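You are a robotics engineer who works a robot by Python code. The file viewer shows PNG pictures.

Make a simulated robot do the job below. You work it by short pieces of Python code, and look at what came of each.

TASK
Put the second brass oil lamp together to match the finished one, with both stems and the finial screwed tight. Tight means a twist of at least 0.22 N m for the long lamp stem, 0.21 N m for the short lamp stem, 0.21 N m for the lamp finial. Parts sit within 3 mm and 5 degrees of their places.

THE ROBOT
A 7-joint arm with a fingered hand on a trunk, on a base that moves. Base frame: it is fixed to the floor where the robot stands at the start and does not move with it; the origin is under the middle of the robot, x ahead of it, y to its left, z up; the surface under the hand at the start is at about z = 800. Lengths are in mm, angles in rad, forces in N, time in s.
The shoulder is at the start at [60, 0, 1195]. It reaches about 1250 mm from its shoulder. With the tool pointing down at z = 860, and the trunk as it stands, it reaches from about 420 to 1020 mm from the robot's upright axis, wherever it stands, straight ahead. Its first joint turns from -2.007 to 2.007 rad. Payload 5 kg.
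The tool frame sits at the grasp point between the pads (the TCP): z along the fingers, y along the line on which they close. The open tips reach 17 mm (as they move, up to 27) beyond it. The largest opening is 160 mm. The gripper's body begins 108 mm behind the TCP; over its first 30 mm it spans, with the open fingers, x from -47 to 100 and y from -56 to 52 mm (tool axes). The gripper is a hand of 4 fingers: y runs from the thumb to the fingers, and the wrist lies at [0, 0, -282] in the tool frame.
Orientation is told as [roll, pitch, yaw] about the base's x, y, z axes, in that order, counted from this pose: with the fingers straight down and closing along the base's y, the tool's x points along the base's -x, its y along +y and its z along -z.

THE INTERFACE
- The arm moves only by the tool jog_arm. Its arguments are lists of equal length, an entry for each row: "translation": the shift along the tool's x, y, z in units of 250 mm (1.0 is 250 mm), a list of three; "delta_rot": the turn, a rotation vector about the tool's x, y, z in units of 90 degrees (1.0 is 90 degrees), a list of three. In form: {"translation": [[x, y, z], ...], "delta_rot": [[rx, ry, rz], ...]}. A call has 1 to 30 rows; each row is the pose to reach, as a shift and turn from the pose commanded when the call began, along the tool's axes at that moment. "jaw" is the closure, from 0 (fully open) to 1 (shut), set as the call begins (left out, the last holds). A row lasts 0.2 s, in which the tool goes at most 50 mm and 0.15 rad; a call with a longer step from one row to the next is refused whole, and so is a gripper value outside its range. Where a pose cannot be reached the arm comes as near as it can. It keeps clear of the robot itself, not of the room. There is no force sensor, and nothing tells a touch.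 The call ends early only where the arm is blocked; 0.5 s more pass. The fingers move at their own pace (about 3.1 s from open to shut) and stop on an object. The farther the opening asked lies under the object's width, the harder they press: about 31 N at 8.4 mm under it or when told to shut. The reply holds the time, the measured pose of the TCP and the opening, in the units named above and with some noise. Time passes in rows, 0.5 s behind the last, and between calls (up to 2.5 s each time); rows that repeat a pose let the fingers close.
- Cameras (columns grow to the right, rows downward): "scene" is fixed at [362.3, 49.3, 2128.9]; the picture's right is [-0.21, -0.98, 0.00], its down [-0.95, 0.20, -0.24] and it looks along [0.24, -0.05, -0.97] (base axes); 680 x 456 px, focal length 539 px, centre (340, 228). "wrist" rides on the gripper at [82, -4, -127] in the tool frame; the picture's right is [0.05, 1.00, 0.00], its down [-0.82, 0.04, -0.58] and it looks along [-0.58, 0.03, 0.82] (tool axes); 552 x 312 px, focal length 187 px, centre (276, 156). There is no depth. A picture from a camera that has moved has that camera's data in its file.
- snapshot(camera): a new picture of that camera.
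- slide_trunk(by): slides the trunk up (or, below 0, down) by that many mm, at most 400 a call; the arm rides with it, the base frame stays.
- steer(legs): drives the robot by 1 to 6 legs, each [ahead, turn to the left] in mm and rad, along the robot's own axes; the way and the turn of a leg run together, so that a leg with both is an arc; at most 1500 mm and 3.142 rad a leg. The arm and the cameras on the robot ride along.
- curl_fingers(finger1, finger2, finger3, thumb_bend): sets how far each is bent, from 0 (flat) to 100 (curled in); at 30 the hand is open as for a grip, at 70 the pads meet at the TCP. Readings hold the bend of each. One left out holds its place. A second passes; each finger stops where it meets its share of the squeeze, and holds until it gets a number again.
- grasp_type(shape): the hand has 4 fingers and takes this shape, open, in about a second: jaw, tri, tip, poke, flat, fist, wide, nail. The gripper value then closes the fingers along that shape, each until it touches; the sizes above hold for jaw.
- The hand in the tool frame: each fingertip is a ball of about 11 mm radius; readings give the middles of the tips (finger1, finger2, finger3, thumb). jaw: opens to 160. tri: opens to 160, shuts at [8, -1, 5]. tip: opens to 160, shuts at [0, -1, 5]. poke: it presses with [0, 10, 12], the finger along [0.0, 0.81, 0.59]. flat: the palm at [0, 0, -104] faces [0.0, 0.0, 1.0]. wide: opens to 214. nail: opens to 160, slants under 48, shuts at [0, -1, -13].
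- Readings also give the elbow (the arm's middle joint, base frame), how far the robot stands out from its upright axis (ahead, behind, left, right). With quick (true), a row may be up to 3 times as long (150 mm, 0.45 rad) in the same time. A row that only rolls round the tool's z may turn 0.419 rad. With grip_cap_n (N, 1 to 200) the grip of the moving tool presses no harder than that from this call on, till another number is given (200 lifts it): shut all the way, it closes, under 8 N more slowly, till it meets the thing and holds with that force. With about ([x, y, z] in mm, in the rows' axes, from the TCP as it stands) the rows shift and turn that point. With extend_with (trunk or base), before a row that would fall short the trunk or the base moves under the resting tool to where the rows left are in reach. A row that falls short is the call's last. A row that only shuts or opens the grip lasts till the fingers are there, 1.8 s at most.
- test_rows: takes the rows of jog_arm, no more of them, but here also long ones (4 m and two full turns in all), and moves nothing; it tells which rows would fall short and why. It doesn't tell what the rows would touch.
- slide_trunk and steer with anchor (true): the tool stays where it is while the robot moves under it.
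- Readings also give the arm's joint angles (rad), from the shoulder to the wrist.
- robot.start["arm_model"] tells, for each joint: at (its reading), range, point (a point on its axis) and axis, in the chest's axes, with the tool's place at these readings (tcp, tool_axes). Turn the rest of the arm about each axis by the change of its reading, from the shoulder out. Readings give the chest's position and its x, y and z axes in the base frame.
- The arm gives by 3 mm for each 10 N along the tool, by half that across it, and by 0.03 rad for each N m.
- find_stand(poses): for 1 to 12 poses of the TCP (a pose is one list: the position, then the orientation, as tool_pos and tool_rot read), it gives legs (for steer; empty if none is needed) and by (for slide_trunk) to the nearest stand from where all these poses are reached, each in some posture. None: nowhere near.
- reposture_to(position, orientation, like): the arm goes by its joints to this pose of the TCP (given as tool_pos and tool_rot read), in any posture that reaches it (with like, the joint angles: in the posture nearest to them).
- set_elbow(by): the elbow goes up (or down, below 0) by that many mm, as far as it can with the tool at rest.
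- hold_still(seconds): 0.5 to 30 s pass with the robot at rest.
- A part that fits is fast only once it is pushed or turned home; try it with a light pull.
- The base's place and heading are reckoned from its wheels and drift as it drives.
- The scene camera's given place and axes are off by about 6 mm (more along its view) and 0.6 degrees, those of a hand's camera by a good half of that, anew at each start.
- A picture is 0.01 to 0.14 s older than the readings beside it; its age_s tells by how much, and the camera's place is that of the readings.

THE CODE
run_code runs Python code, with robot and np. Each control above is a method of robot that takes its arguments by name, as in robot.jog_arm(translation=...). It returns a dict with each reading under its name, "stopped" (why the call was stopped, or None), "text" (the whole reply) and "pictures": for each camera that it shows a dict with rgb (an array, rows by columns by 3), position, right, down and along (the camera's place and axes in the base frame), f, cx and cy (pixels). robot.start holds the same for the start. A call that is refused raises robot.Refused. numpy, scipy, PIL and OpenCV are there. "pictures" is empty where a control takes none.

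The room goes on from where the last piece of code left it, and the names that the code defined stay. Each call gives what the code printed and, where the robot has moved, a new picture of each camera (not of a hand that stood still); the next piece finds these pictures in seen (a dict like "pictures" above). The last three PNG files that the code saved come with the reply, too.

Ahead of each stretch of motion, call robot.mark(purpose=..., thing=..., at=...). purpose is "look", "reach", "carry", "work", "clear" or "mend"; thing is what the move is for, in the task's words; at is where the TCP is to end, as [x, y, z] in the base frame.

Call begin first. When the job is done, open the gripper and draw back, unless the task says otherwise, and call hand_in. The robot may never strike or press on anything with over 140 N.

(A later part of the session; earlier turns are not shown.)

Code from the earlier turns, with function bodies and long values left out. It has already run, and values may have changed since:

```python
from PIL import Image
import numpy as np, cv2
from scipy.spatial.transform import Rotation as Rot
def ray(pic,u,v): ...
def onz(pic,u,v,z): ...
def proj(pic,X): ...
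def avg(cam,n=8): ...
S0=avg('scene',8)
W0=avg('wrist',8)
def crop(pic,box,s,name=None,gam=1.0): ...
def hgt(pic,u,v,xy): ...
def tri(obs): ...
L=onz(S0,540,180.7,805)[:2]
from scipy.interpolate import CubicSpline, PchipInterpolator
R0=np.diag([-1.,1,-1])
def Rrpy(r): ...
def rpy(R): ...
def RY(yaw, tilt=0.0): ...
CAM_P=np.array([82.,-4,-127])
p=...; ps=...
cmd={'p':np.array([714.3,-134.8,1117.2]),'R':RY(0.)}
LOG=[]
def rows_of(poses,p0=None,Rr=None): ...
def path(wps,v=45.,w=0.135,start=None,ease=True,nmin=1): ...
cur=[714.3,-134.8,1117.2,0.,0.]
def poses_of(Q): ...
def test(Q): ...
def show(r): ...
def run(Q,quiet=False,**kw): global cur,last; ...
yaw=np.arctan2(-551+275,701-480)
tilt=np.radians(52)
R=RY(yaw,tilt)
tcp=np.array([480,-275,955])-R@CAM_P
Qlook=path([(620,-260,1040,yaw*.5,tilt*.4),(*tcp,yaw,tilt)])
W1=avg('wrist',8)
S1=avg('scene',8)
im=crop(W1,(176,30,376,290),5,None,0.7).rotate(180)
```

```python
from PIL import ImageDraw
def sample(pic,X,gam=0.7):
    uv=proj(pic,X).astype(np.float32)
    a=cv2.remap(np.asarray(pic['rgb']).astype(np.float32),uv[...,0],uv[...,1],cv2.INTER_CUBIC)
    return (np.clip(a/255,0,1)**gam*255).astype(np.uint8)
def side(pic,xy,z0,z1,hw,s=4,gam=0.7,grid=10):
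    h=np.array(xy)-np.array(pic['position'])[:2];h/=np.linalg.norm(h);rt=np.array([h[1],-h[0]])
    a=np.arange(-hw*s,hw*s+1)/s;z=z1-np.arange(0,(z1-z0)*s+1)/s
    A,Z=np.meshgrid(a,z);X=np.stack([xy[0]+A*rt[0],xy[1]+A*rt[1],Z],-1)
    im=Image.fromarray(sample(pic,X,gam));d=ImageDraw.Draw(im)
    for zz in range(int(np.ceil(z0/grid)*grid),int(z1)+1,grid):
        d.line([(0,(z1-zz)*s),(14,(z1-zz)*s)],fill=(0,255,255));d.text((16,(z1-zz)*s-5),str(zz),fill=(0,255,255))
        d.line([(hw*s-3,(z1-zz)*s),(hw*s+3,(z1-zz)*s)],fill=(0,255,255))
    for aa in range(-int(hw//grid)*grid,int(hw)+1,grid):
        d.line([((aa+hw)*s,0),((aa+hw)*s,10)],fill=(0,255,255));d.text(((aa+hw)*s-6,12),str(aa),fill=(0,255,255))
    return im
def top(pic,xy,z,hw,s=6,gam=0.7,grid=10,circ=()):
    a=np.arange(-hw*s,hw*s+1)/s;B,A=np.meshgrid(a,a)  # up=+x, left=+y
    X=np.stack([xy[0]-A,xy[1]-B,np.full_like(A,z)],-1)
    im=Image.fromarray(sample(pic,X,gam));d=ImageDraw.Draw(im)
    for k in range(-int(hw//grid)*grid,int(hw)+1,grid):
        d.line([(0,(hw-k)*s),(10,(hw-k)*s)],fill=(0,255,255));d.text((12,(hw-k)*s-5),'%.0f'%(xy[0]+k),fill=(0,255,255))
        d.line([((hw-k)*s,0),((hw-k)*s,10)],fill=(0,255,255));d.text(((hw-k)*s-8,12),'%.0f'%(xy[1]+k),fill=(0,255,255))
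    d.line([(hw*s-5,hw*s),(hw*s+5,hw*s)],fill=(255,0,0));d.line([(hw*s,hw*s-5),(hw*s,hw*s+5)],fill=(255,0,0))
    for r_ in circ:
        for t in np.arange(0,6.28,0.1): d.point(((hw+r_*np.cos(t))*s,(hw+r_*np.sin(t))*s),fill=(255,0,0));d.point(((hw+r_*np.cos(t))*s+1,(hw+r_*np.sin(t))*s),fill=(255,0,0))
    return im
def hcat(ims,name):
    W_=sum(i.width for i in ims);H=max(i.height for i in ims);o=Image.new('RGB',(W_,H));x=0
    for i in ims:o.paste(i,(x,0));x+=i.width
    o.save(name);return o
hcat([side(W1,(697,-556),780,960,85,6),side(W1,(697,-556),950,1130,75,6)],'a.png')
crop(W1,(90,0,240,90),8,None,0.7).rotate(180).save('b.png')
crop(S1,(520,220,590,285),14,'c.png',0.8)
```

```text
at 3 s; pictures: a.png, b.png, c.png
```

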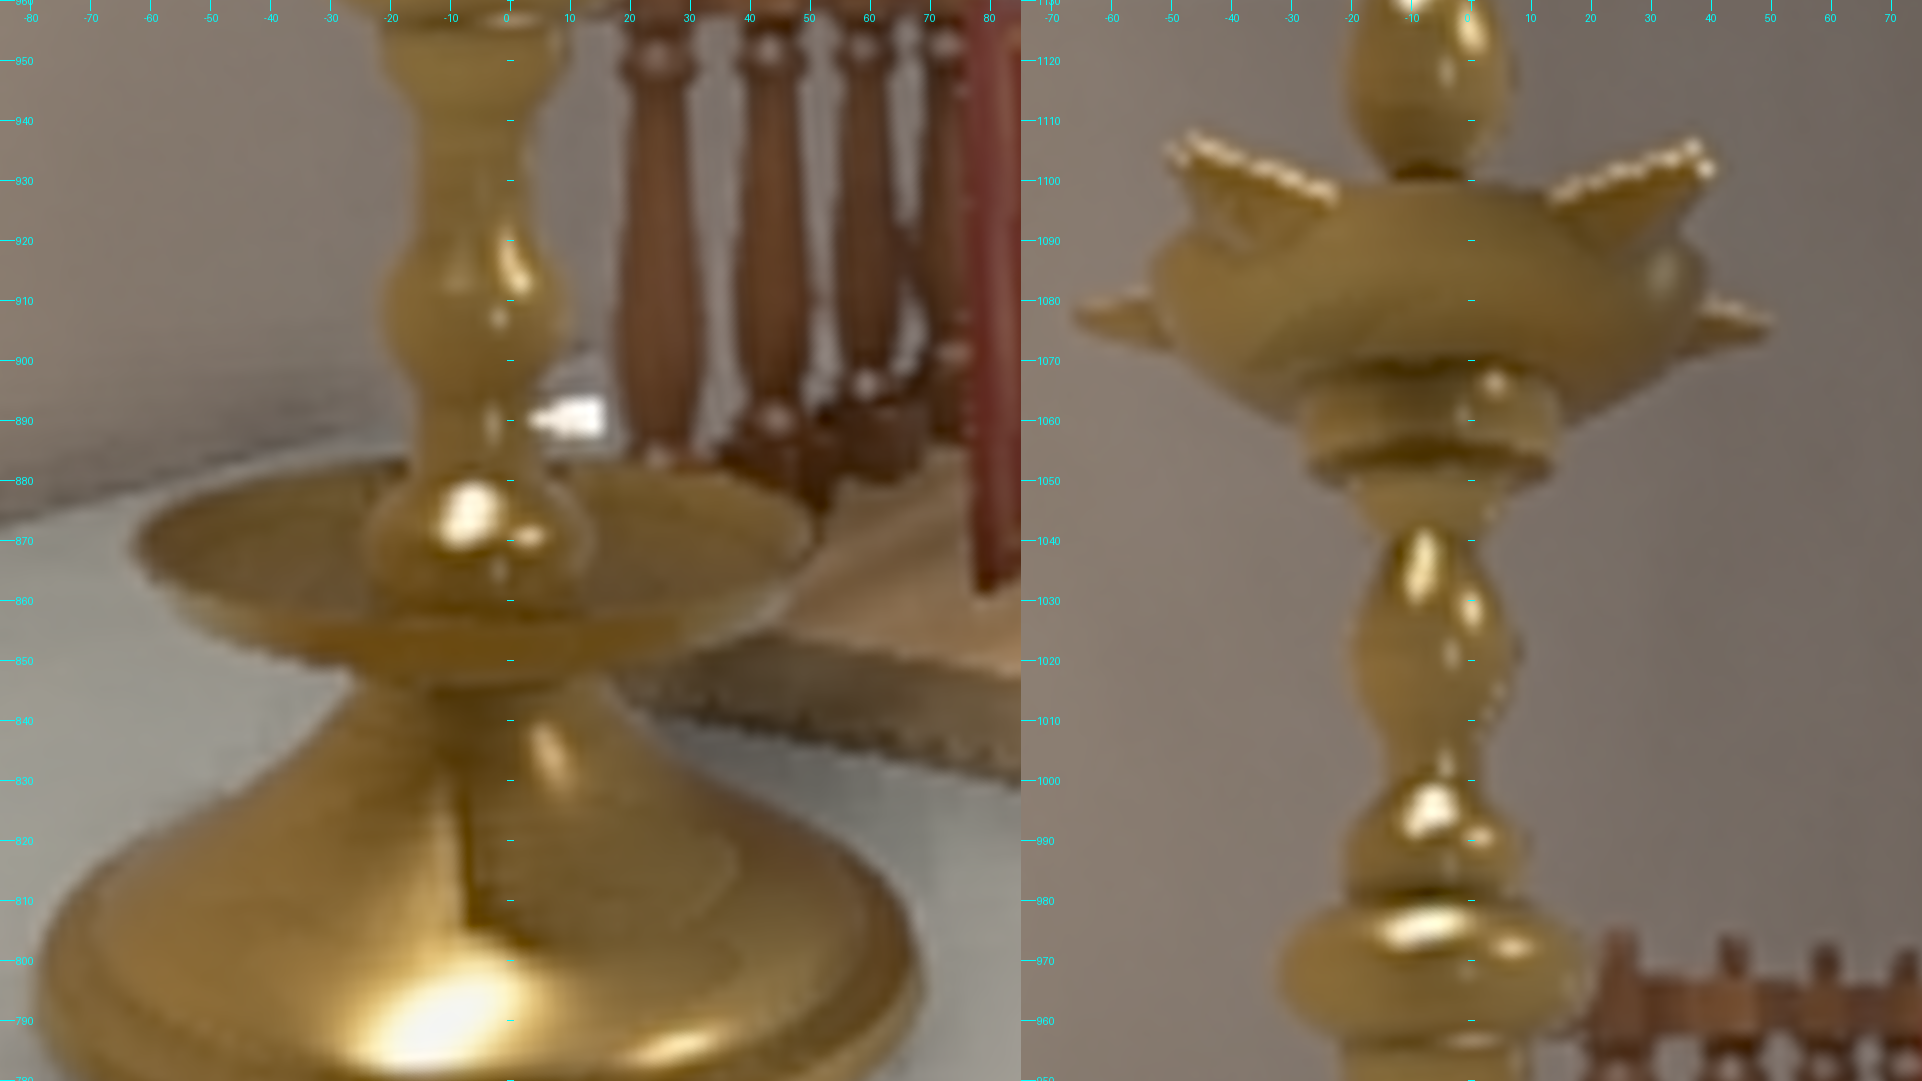

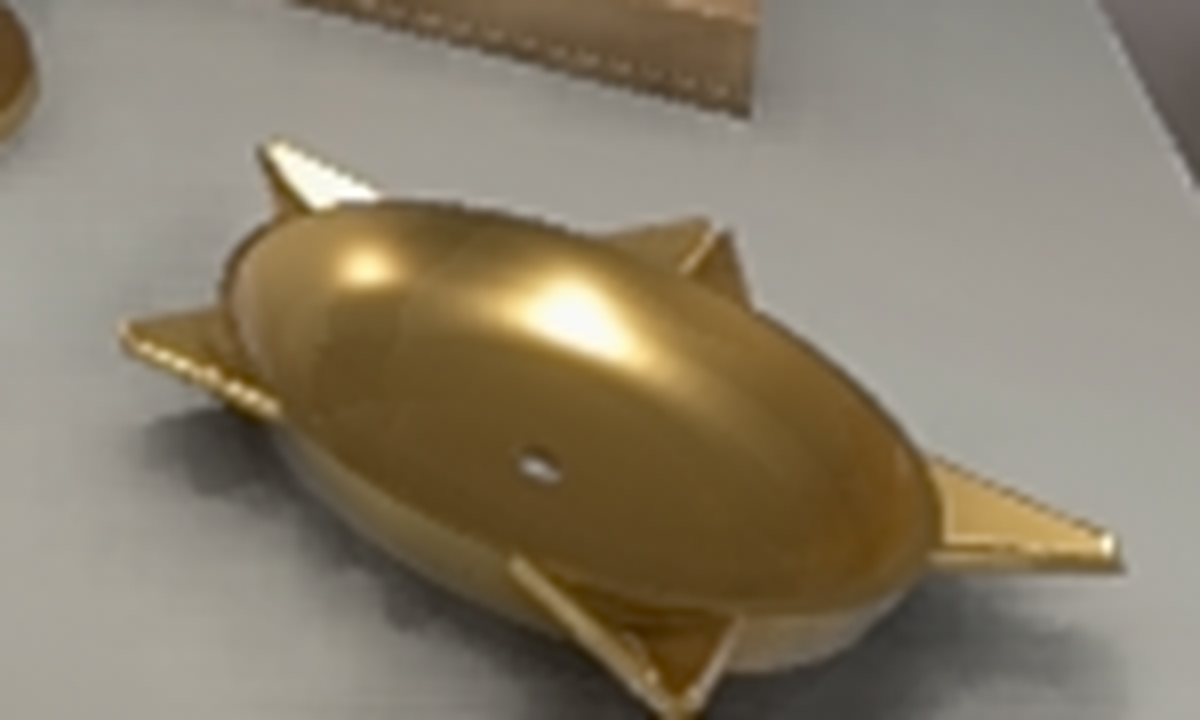

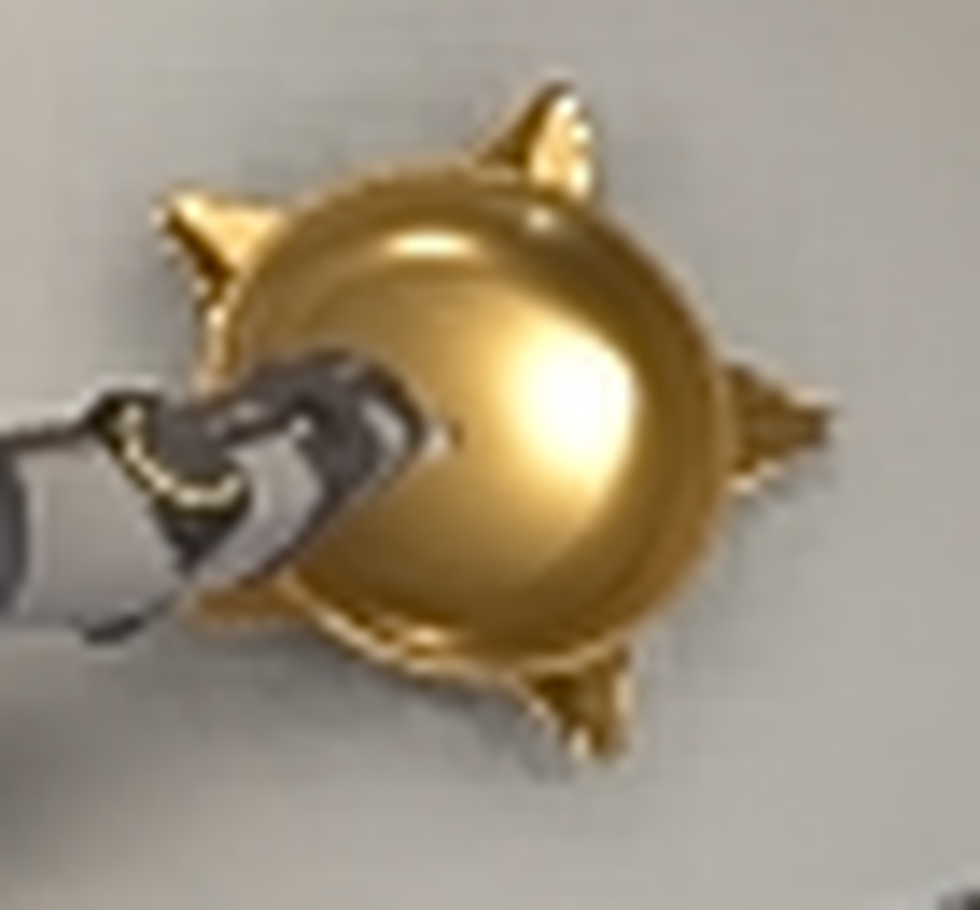

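```python
def toolR(r): return Rrpy(r['tool_rot'])
def camrel(pic,r):
    R=toolR(r);return R.T@(pic['position']-np.array(r['tool_pos'])),R.T@np.array([pic['right'],pic['down'],pic['along']]).T
np.set_printoptions(precision=4,suppress=True)
a0,b0=camrel(W0,robot.start);a1,b1=camrel(W1,last);print(a0,a1);print(b0);print(b1)
CAM_R=b0
def vcam(q):
    R=RY(q[3],q[4] if len(q)>4 else 0);C=R@CAM_R
    return dict(position=np.array(q[:3])+R@CAM_P,right=C[:,0],down=C[:,1],along=C[:,2],f=186.9,cx=276.,cy=156.)
np.set_printoptions(precision=1,suppress=True)
pts=dict(stud=(777,231,872),short=(841,110,870),fin=(793,375,888),dome=(721,89,816),disc=(664,421,807),dish=(803,565,797),ball=(663,531,820))
A=(665,90,975,0.45,0);B=(735,240,940,0.1,0);C=(795,560,885,0.1,0)
for q in (A,B,C): print(q,{k:np.round(proj(vcam(q),v)).tolist() for k,v in pts.items()})
QA=path([(600,-200,985,-0.35,0.45),A]);print(np.round(QA,2));print(test(QA))
print(test(np.array([A,B,C,(803,565,820,0.1,0)])))
```

```text
[  80.5779   -5.2193 -127.3806] [  81.3275   -4.2996 -126.2716]
[[ 0.0504 -0.8163 -0.5752]
 [ 0.9988  0.0411  0.0292]
 [-0.0002 -0.5761  0.8174]]
[[ 0.0512 -0.8144 -0.578 ]
 [ 0.9987  0.0422  0.0292]
 [ 0.0006 -0.5786  0.8156]]
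(665, 90, 975, 0.45, 0) {'stud': [315.0, 196.0], 'short': [238.0, 194.0], 'fin': [372.0, 231.0], 'dome': [259.0, 121.0], 'disc': [419.0, 169.0], 'dish': [408.0, 222.0], 'ball': [458.0, 192.0]}
(735, 240, 940, 0.1, 0) {'stud': [264.0, 146.0], 'short': [171.0, 173.0], 'fin': [374.0, 177.0], 'dome': [157.0, 69.0], 'disc': [427.0, 62.0], 'dish': [450.0, 160.0], 'ball': [515.0, 78.0]}
(795, 560, 885, 0.1, 0) {'stud': [-214.0, 52.0], 'short': [-285.0, 116.0], 'fin': [16.0, 115.0], 'dome': [-406.0, -89.0], 'disc': [104.0, -97.0], 'dish': [279.0, 115.0], 'ball': [263.0, -71.0]}
[[ 578.4 -372.7  947.9   -0.8    0.9]
 [ 581.4 -340.4  959.2   -0.8    0.8]
 [ 585.1 -306.9  969.3   -0.7    0.7]
 [ 589.5 -272.4  977.5   -0.6    0.6]
 [ 594.6 -236.6  983.    -0.5    0.5]
 [ 600.1 -199.6  985.    -0.3    0.5]
 [ 606.3 -161.6  985.    -0.2    0.4]
 [ 613.6 -122.7  984.8   -0.1    0.3]
 [ 622.   -83.   984.2   -0.     0.2]
 [ 631.2  -42.5  983.2    0.1    0.2]
 [ 641.3   -1.1  981.5    0.2    0.1]
 [ 651.9   40.4  979.1    0.3    0.1]
 [ 660.6   73.5  976.5    0.4    0. ]
 [ 665.    90.   975.     0.5    0. ]]
every row is in reach
fingertips at the last pose, as now bent (base frame): [[599.0, 158.0, 969.0], [626.0, 171.0, 969.0], [653.0, 184.0, 969.0], [705.0, 7.0, 971.0]]
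every row is in reach
fingertips at the last pose, as now bent (base frame): [[764.0, 651.0, 813.0], [794.0, 654.0, 813.0], [824.0, 657.0, 813.0], [812.0, 473.0, 815.0]]
at 3 s; pictures: scene, wrist
```

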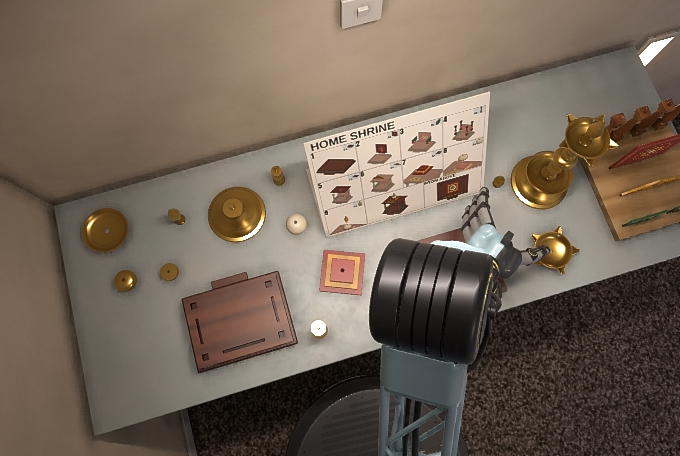

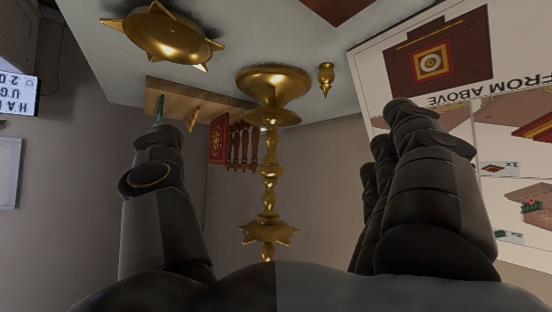

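```python
robot.mark(purpose="reach",thing="lamp drip dish",at=[803,565,823])
V={'W0':W0,'W1':W1}
def grab(name,n=6):
    V[name]=avg('wrist',n);V[name]['cmd']=list(cur);V[name]['r']={k:v for k,v in last.items() if k!='pictures'}
    p=V[name];C=np.array([p['right'],p['down'],p['along']]).T
    R=C@np.linalg.inv(CAM_R);tp=p['position']-R@CAM_P
    with np.printoptions(precision=4): print(name,'tcp from cam',np.round(tp,1),rpy(R),' first pic pos',last['pictures']['wrist']['position'] if last['pictures'].get('wrist') else None,'avg',p['position'])
    return p
r=run(QA);grab('A')
r=run(path([B]));grab('B');S2=avg('scene',4)
crop(V['A'],(140,40,440,260),5,'a.png',0.7);crop(V['B'],(140,40,440,260),5,'b.png',0.7)
```

```text
t 6.0 pos [664.6, 90.2, 975.0] rot [0.001, 0.0, 0.445] w 160.1 stopped None
 cmd [665.0, 90.0, 975.0, 0.45, 0.0] q [0.206, 0.597, 0.449, 1.939, -0.391, 0.693, -1.536] elbow [369.5, -47.1, 1585.1] chest [0.2, -0.5, 1196.0]
 bend [30.0, 30.0, 30.0, 30.0] tips [[30.5, 89.4, 6.2], [0.1, 90.3, 5.7], [-30.0, 89.9, 6.2], [-0.3, -92.0, 4.0]]
A tcp from cam [666.3  90.6 975.3] [0.0023 0.0003 0.4469]  first pic pos None avg [ 594.2   51.3 1102.3]
t 7.7 pos [735.1, 239.2, 938.6] rot [0.0, 0.003, 0.098] w 160.1 stopped None
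 cmd [735.0, 240.0, 940.0, 0.1, 0.0] q [-0.106, 0.778, 0.335, 1.646, -0.339, 0.777, -1.073] elbow [435.8, 53.5, 1520.6] chest [0.3, -0.8, 1196.0]
 bend [30.0, 30.0, 30.0, 30.0] tips [[30.5, 89.4, 6.2], [0.1, 90.3, 5.7], [-30.0, 89.9, 6.2], [-0.3, -92.0, 4.0]]
B tcp from cam [736.6 237.9 940.1] [-0.0001 -0.0021  0.0983]  first pic pos None avg [ 655.1  225.9 1066.9]
at 8 s; pictures: scene, wrist, a.png, b.png
```

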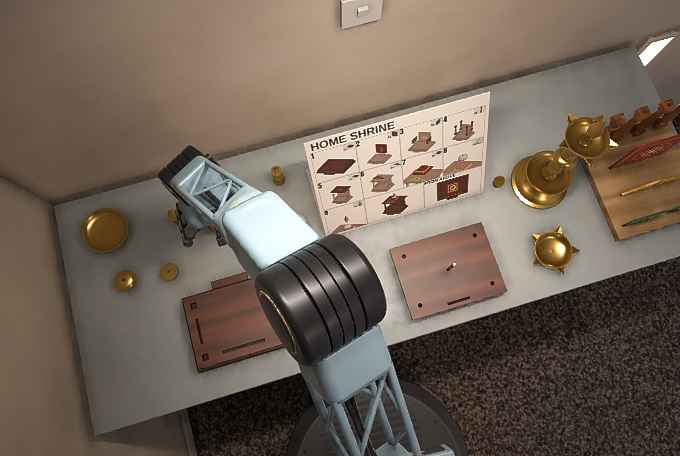

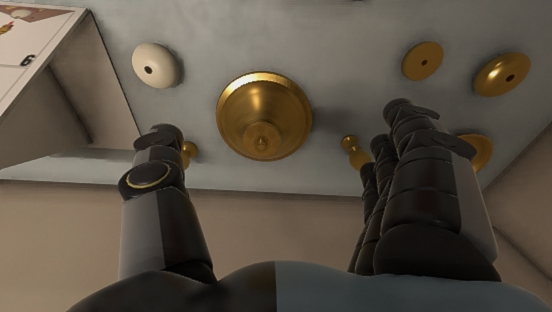

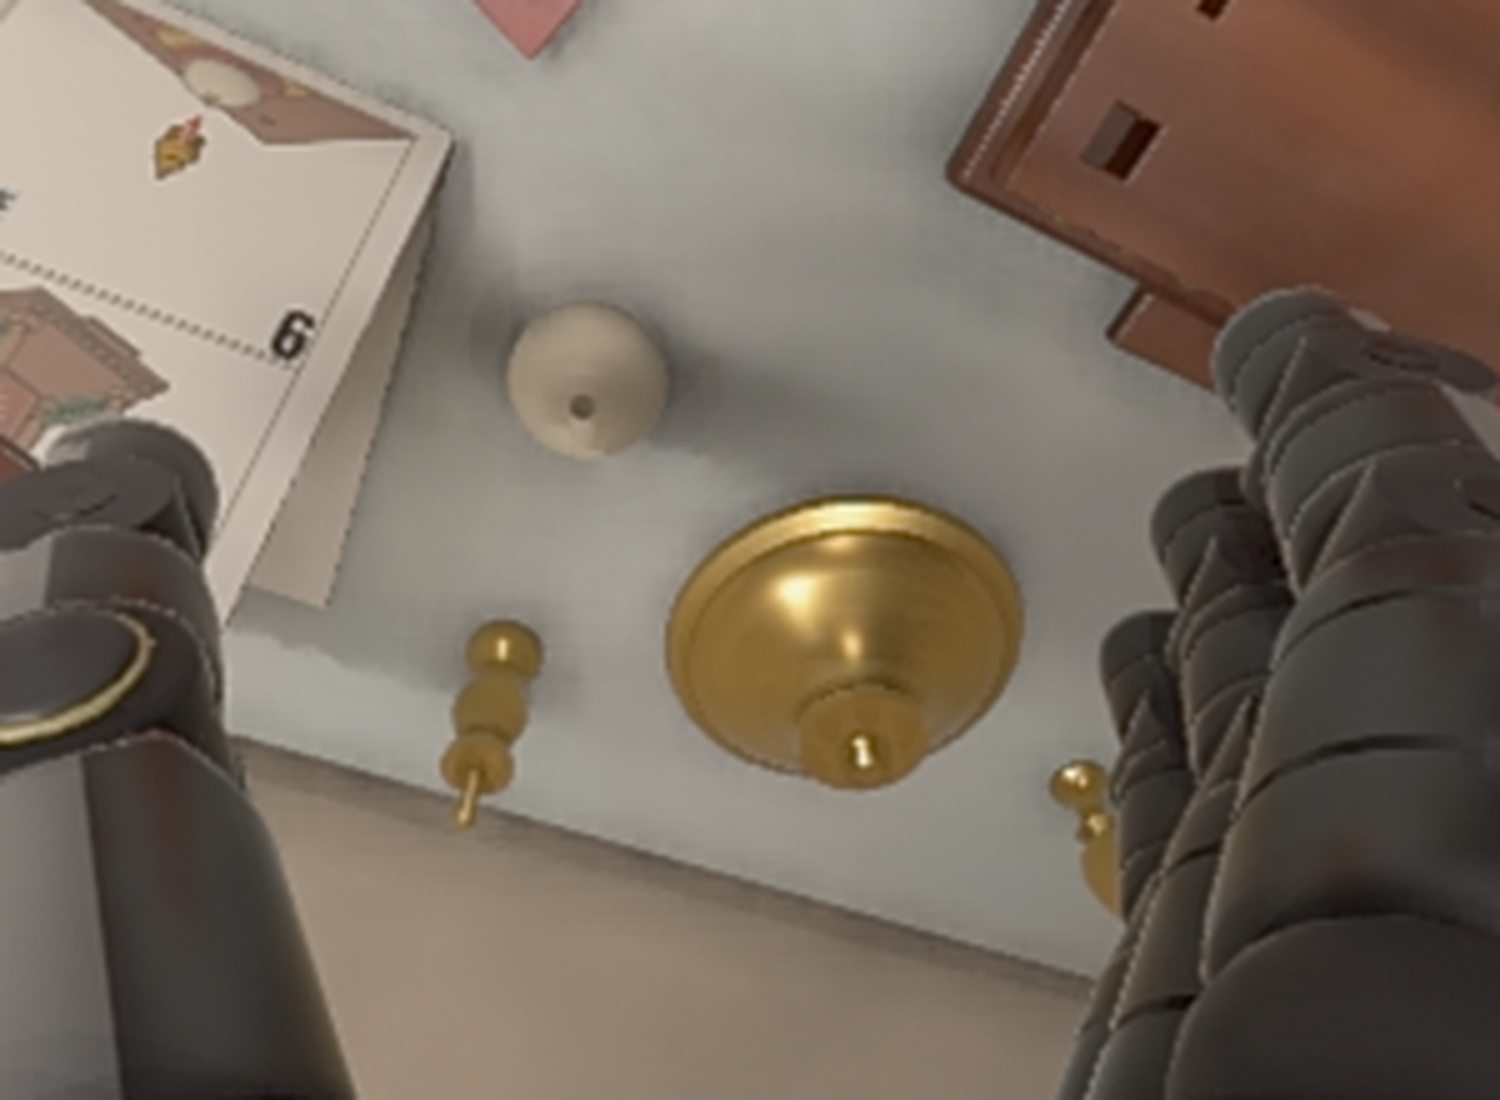

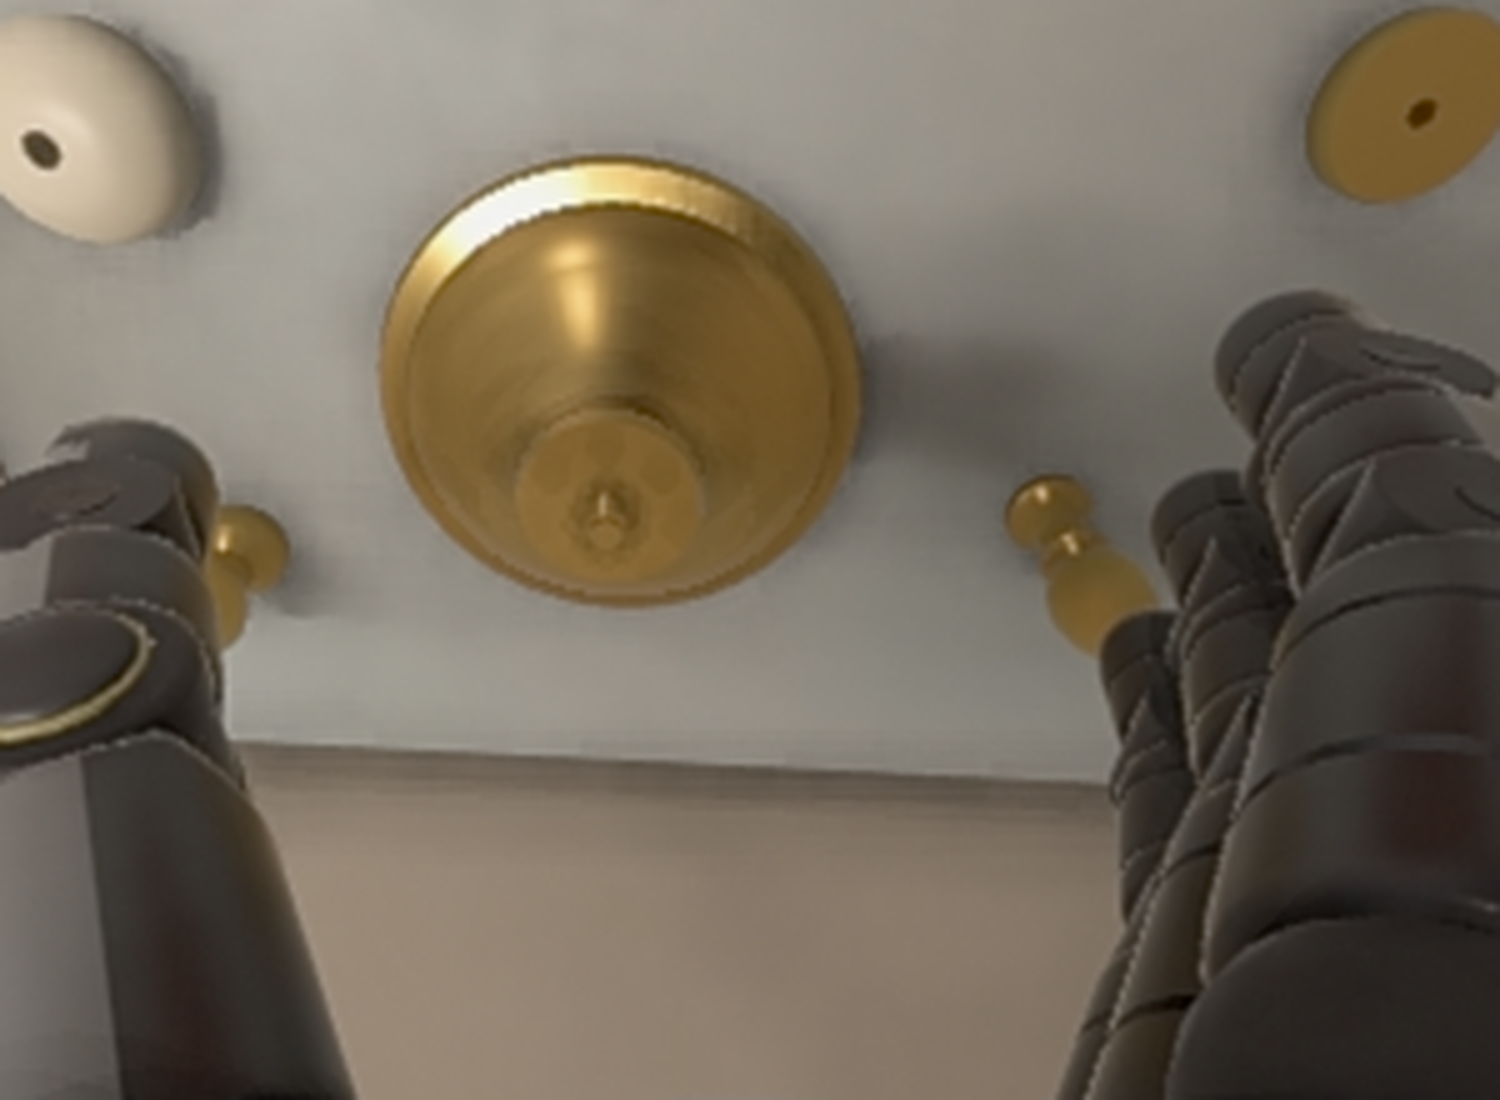

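```python
r=run(path([(775,480,942,0.1),(797,560,885,0.1)]),jaw=0.14);grab('C');S3=avg('scene',4)
crop(V['C'],(150,30,420,230),6,'a.png',0.7)
```

```text
t 10.1 pos [797.7, 562.1, 882.8] rot [-0.001, 0.0, 0.099] w 137.4 stopped None
 cmd [797.0, 560.0, 885.0, 0.1, 0.0] q [-0.543, 1.272, 0.323, 0.724, -0.333, 1.183, -0.897] elbow [471.1, 263.1, 1301.8] chest [0.3, -0.3, 1196.0]
 bend [36.0, 36.0, 36.0, 36.0] tips [[30.1, 78.8, 7.4], [-0.2, 79.2, 7.7], [-30.1, 78.1, 7.3], [0.4, -81.9, 4.7]]
C tcp from cam [799.4 561.5 883.8] [-0.0011 -0.0004  0.0995]  first pic pos None avg [ 718.1  549.5 1010.8]
at 10 s; pictures: scene, wrist, a.png
```

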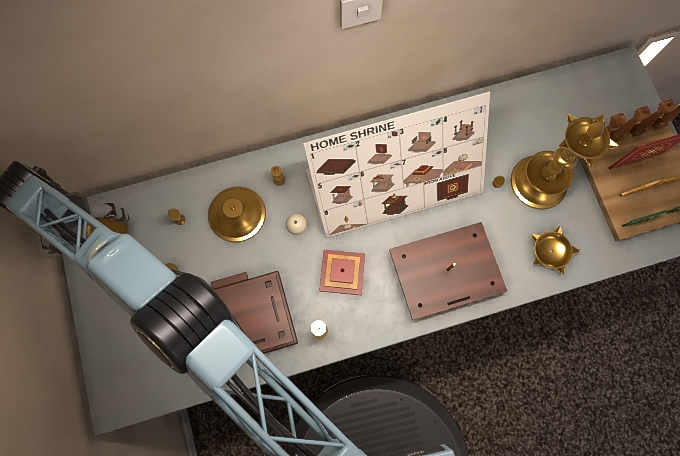

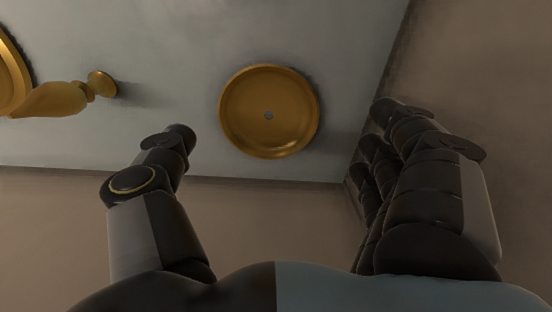

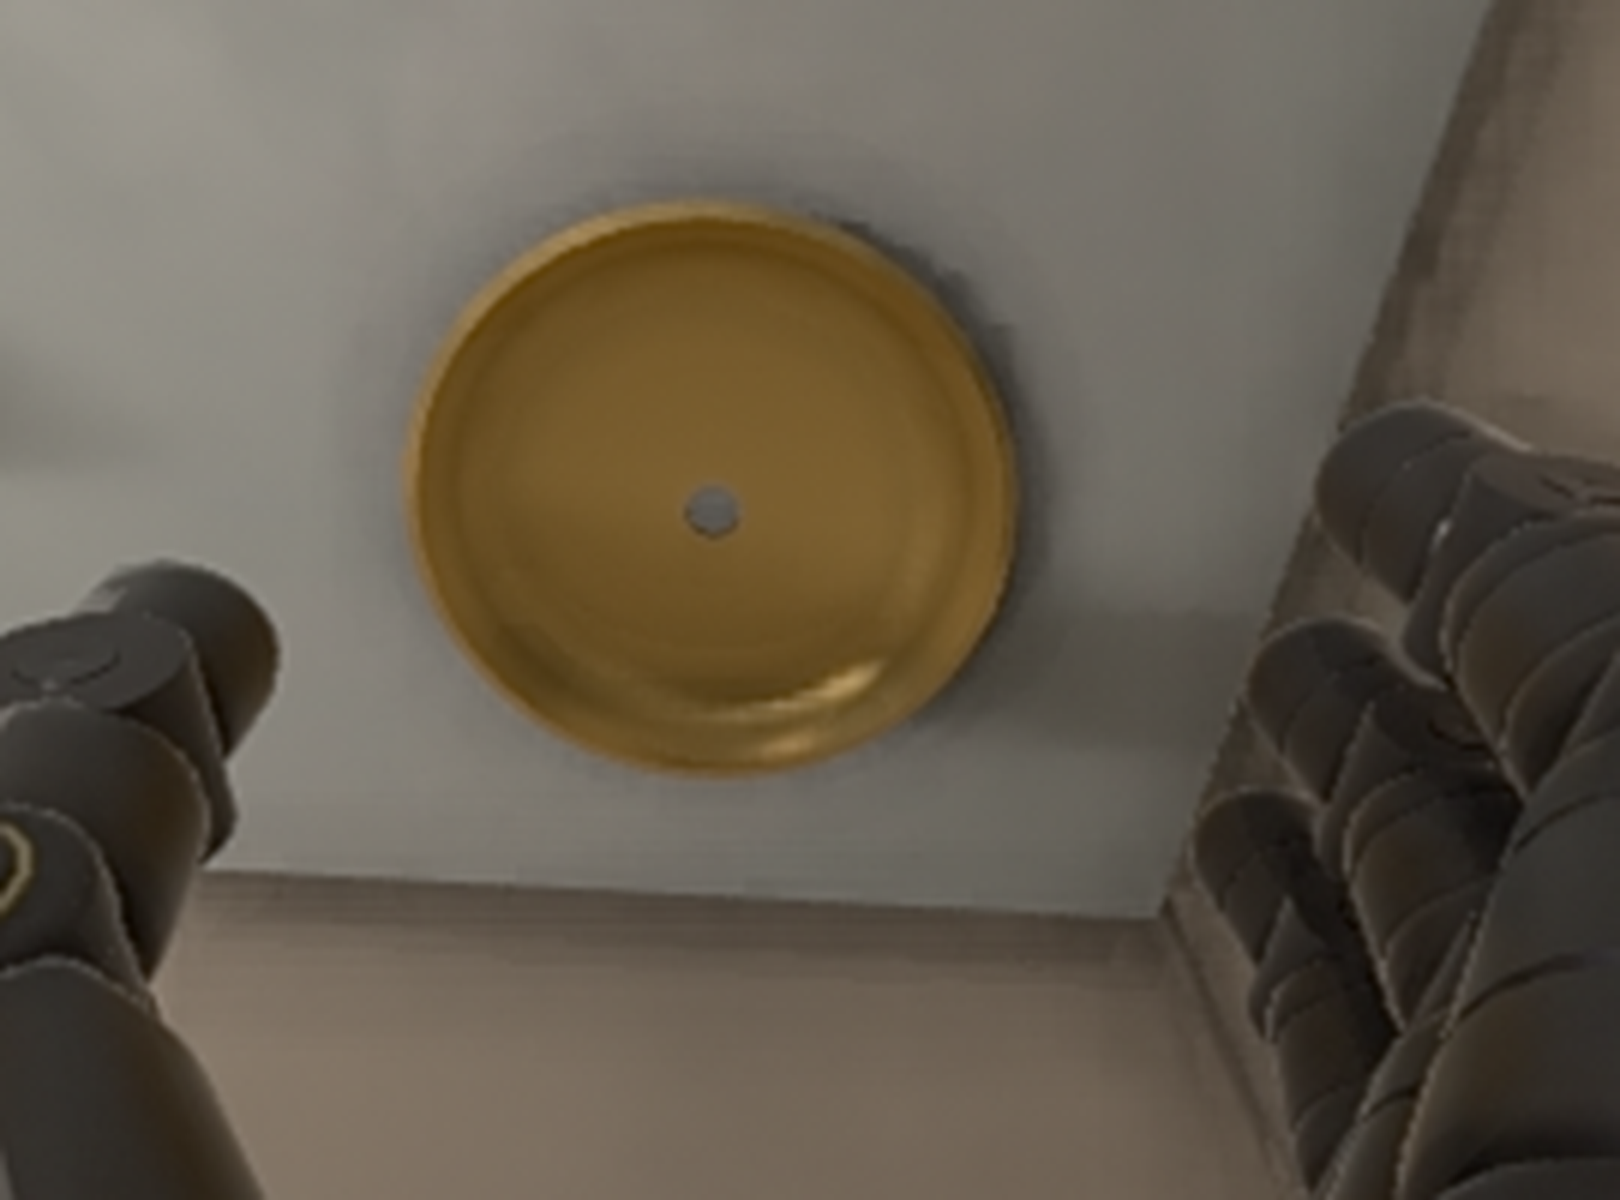

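```python
from scipy.optimize import least_squares
from scipy.ndimage import map_coordinates, gaussian_filter
V['S0']=S0;V['S1']=S1;V['S2']=S2;V['S3']=S3
def gridcrop(name,c,h=14,s=14,gam=0.7):
    u,v=int(round(c[0])),int(round(c[1]))
    im=crop(V[name],(u-h,v-h,u+h+1,v+h+1),s,None,gam);d=ImageDraw.Draw(im)
    x=(c[0]-(u-h)+.5)*s;y=(c[1]-(v-h)+.5)*s
    d.line([(x-4,y),(x+4,y)],fill=(255,0,0));d.line([(x,y-4),(x,y+4)],fill=(255,0,0))
    d.text((2,2),'%s %.1f %.1f'%(name,c[0],c[1]),fill=(0,255,255));return im
def sheet(ims,name,nc=5):
    w=max(i.width for i in ims);h=max(i.height for i in ims);nr=(len(ims)+nc-1)//nc
    o=Image.new('RGB',(w*nc,h*nr))
    for k,i in enumerate(ims):o.paste(i,((k%nc)*w,(k//nc)*h))
    o.save(name)
def blob(name,c,rad,mode='dark'):
    a=V[name]['rgb'].astype(float);g=a.sum(2) if mode=='dark' else -(a[...,2]-0.5*a[...,0])
    c=np.array(c,float)
    for it in range(6):
        yy,xx=np.mgrid[max(0,int(c[1]-rad-3)):int(c[1]+rad+4),max(0,int(c[0]-rad-3)):min(a.shape[1],int(c[0]+rad+4))]
        d=np.hypot(xx-c[0],yy-c[1]);ring=(d>rad)&(d<rad+2);G=g[yy,xx]
        A_=np.c_[np.ones(ring.sum()),xx[ring]-c[0],yy[ring]-c[1]];k=np.linalg.lstsq(A_,G[ring],rcond=None)[0]
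        w=(k[0]+k[1]*(xx-c[0])+k[2]*(yy-c[1])-G)*(d<=rad);m=w.max();w=np.clip((w/m-0.2)/0.5,0,1)
        c=np.array([(w*xx).sum(),(w*yy).sum()])/w.sum()
    return c
OBS=[] # (point, view, u, v, sigma)
def add(p,v,c,s=0.3): OBS.append((p,v,float(c[0]),float(c[1]),s))
for p,v,c,rad,m in [('dome','S0',(295,221.5),3,'dark'),('dome','W0',(379,79),4,'dark'),('dome','A',(256,121),4,'dark'),('dome','B',(148,69.5),6,'dark'),
 ('disc','S0',(168,271),3,'dark'),('disc','W0',(543,58),4.5,'dark'),('disc','B',(424,62),5,'dark'),
 ('ball','S0',(123,279.5),3,'dark'),('ball','B',(510,77),7,'dark'),
 ('dish','S0',(106.3,230.7),3.5,'blue'),('dish','W0',(544,120),4.5,'blue'),('dish','C',(268.3,114.7),7,'blue'),
 ('bowl','S0',(550.5,250.7),2.5,'blue'),('bowl','W1',(172,31.5),4,'blue')]:
    add(p,v,blob(v,c,rad,m),0.25)
sheet([gridcrop(v,(u,w),10,14) for p,v,u,w,s in OBS],'a.png',5)
# sheet plane
P1=np.array([671.5,20.2,795]);P2=np.array([854.9,-388,1062.6]);ex=np.array([np.sin(.078),-np.cos(.078),0]);ey=(P2-P1)-((P2-P1)@ex)*ex;print(np.linalg.norm(ey),(P2-P1)@ex);ey/=np.linalg.norm(ey)
def plane_img(pic,O,ex,ey,a0,a1,b0,b1,s):
    A_,B_=np.meshgrid(np.arange(a0*s,a1*s)/s,np.arange(b1*s,b0*s,-1)/s);X=O+A_[...,None]*ex+B_[...,None]*ey
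    im=sample(pic,X,0.8);im[(X-pic['position'])@pic['along']<20]=0;return Image.fromarray(im)
sheet([plane_img(V[k],P1,ex,ey,-10,440,-10,320,1.4) for k in('S1','W0','W1','A','B')],'b.png',3)
```

```text
307.2805688619969 421.2495839758747
at 10 s; pictures: a.png, b.png
```

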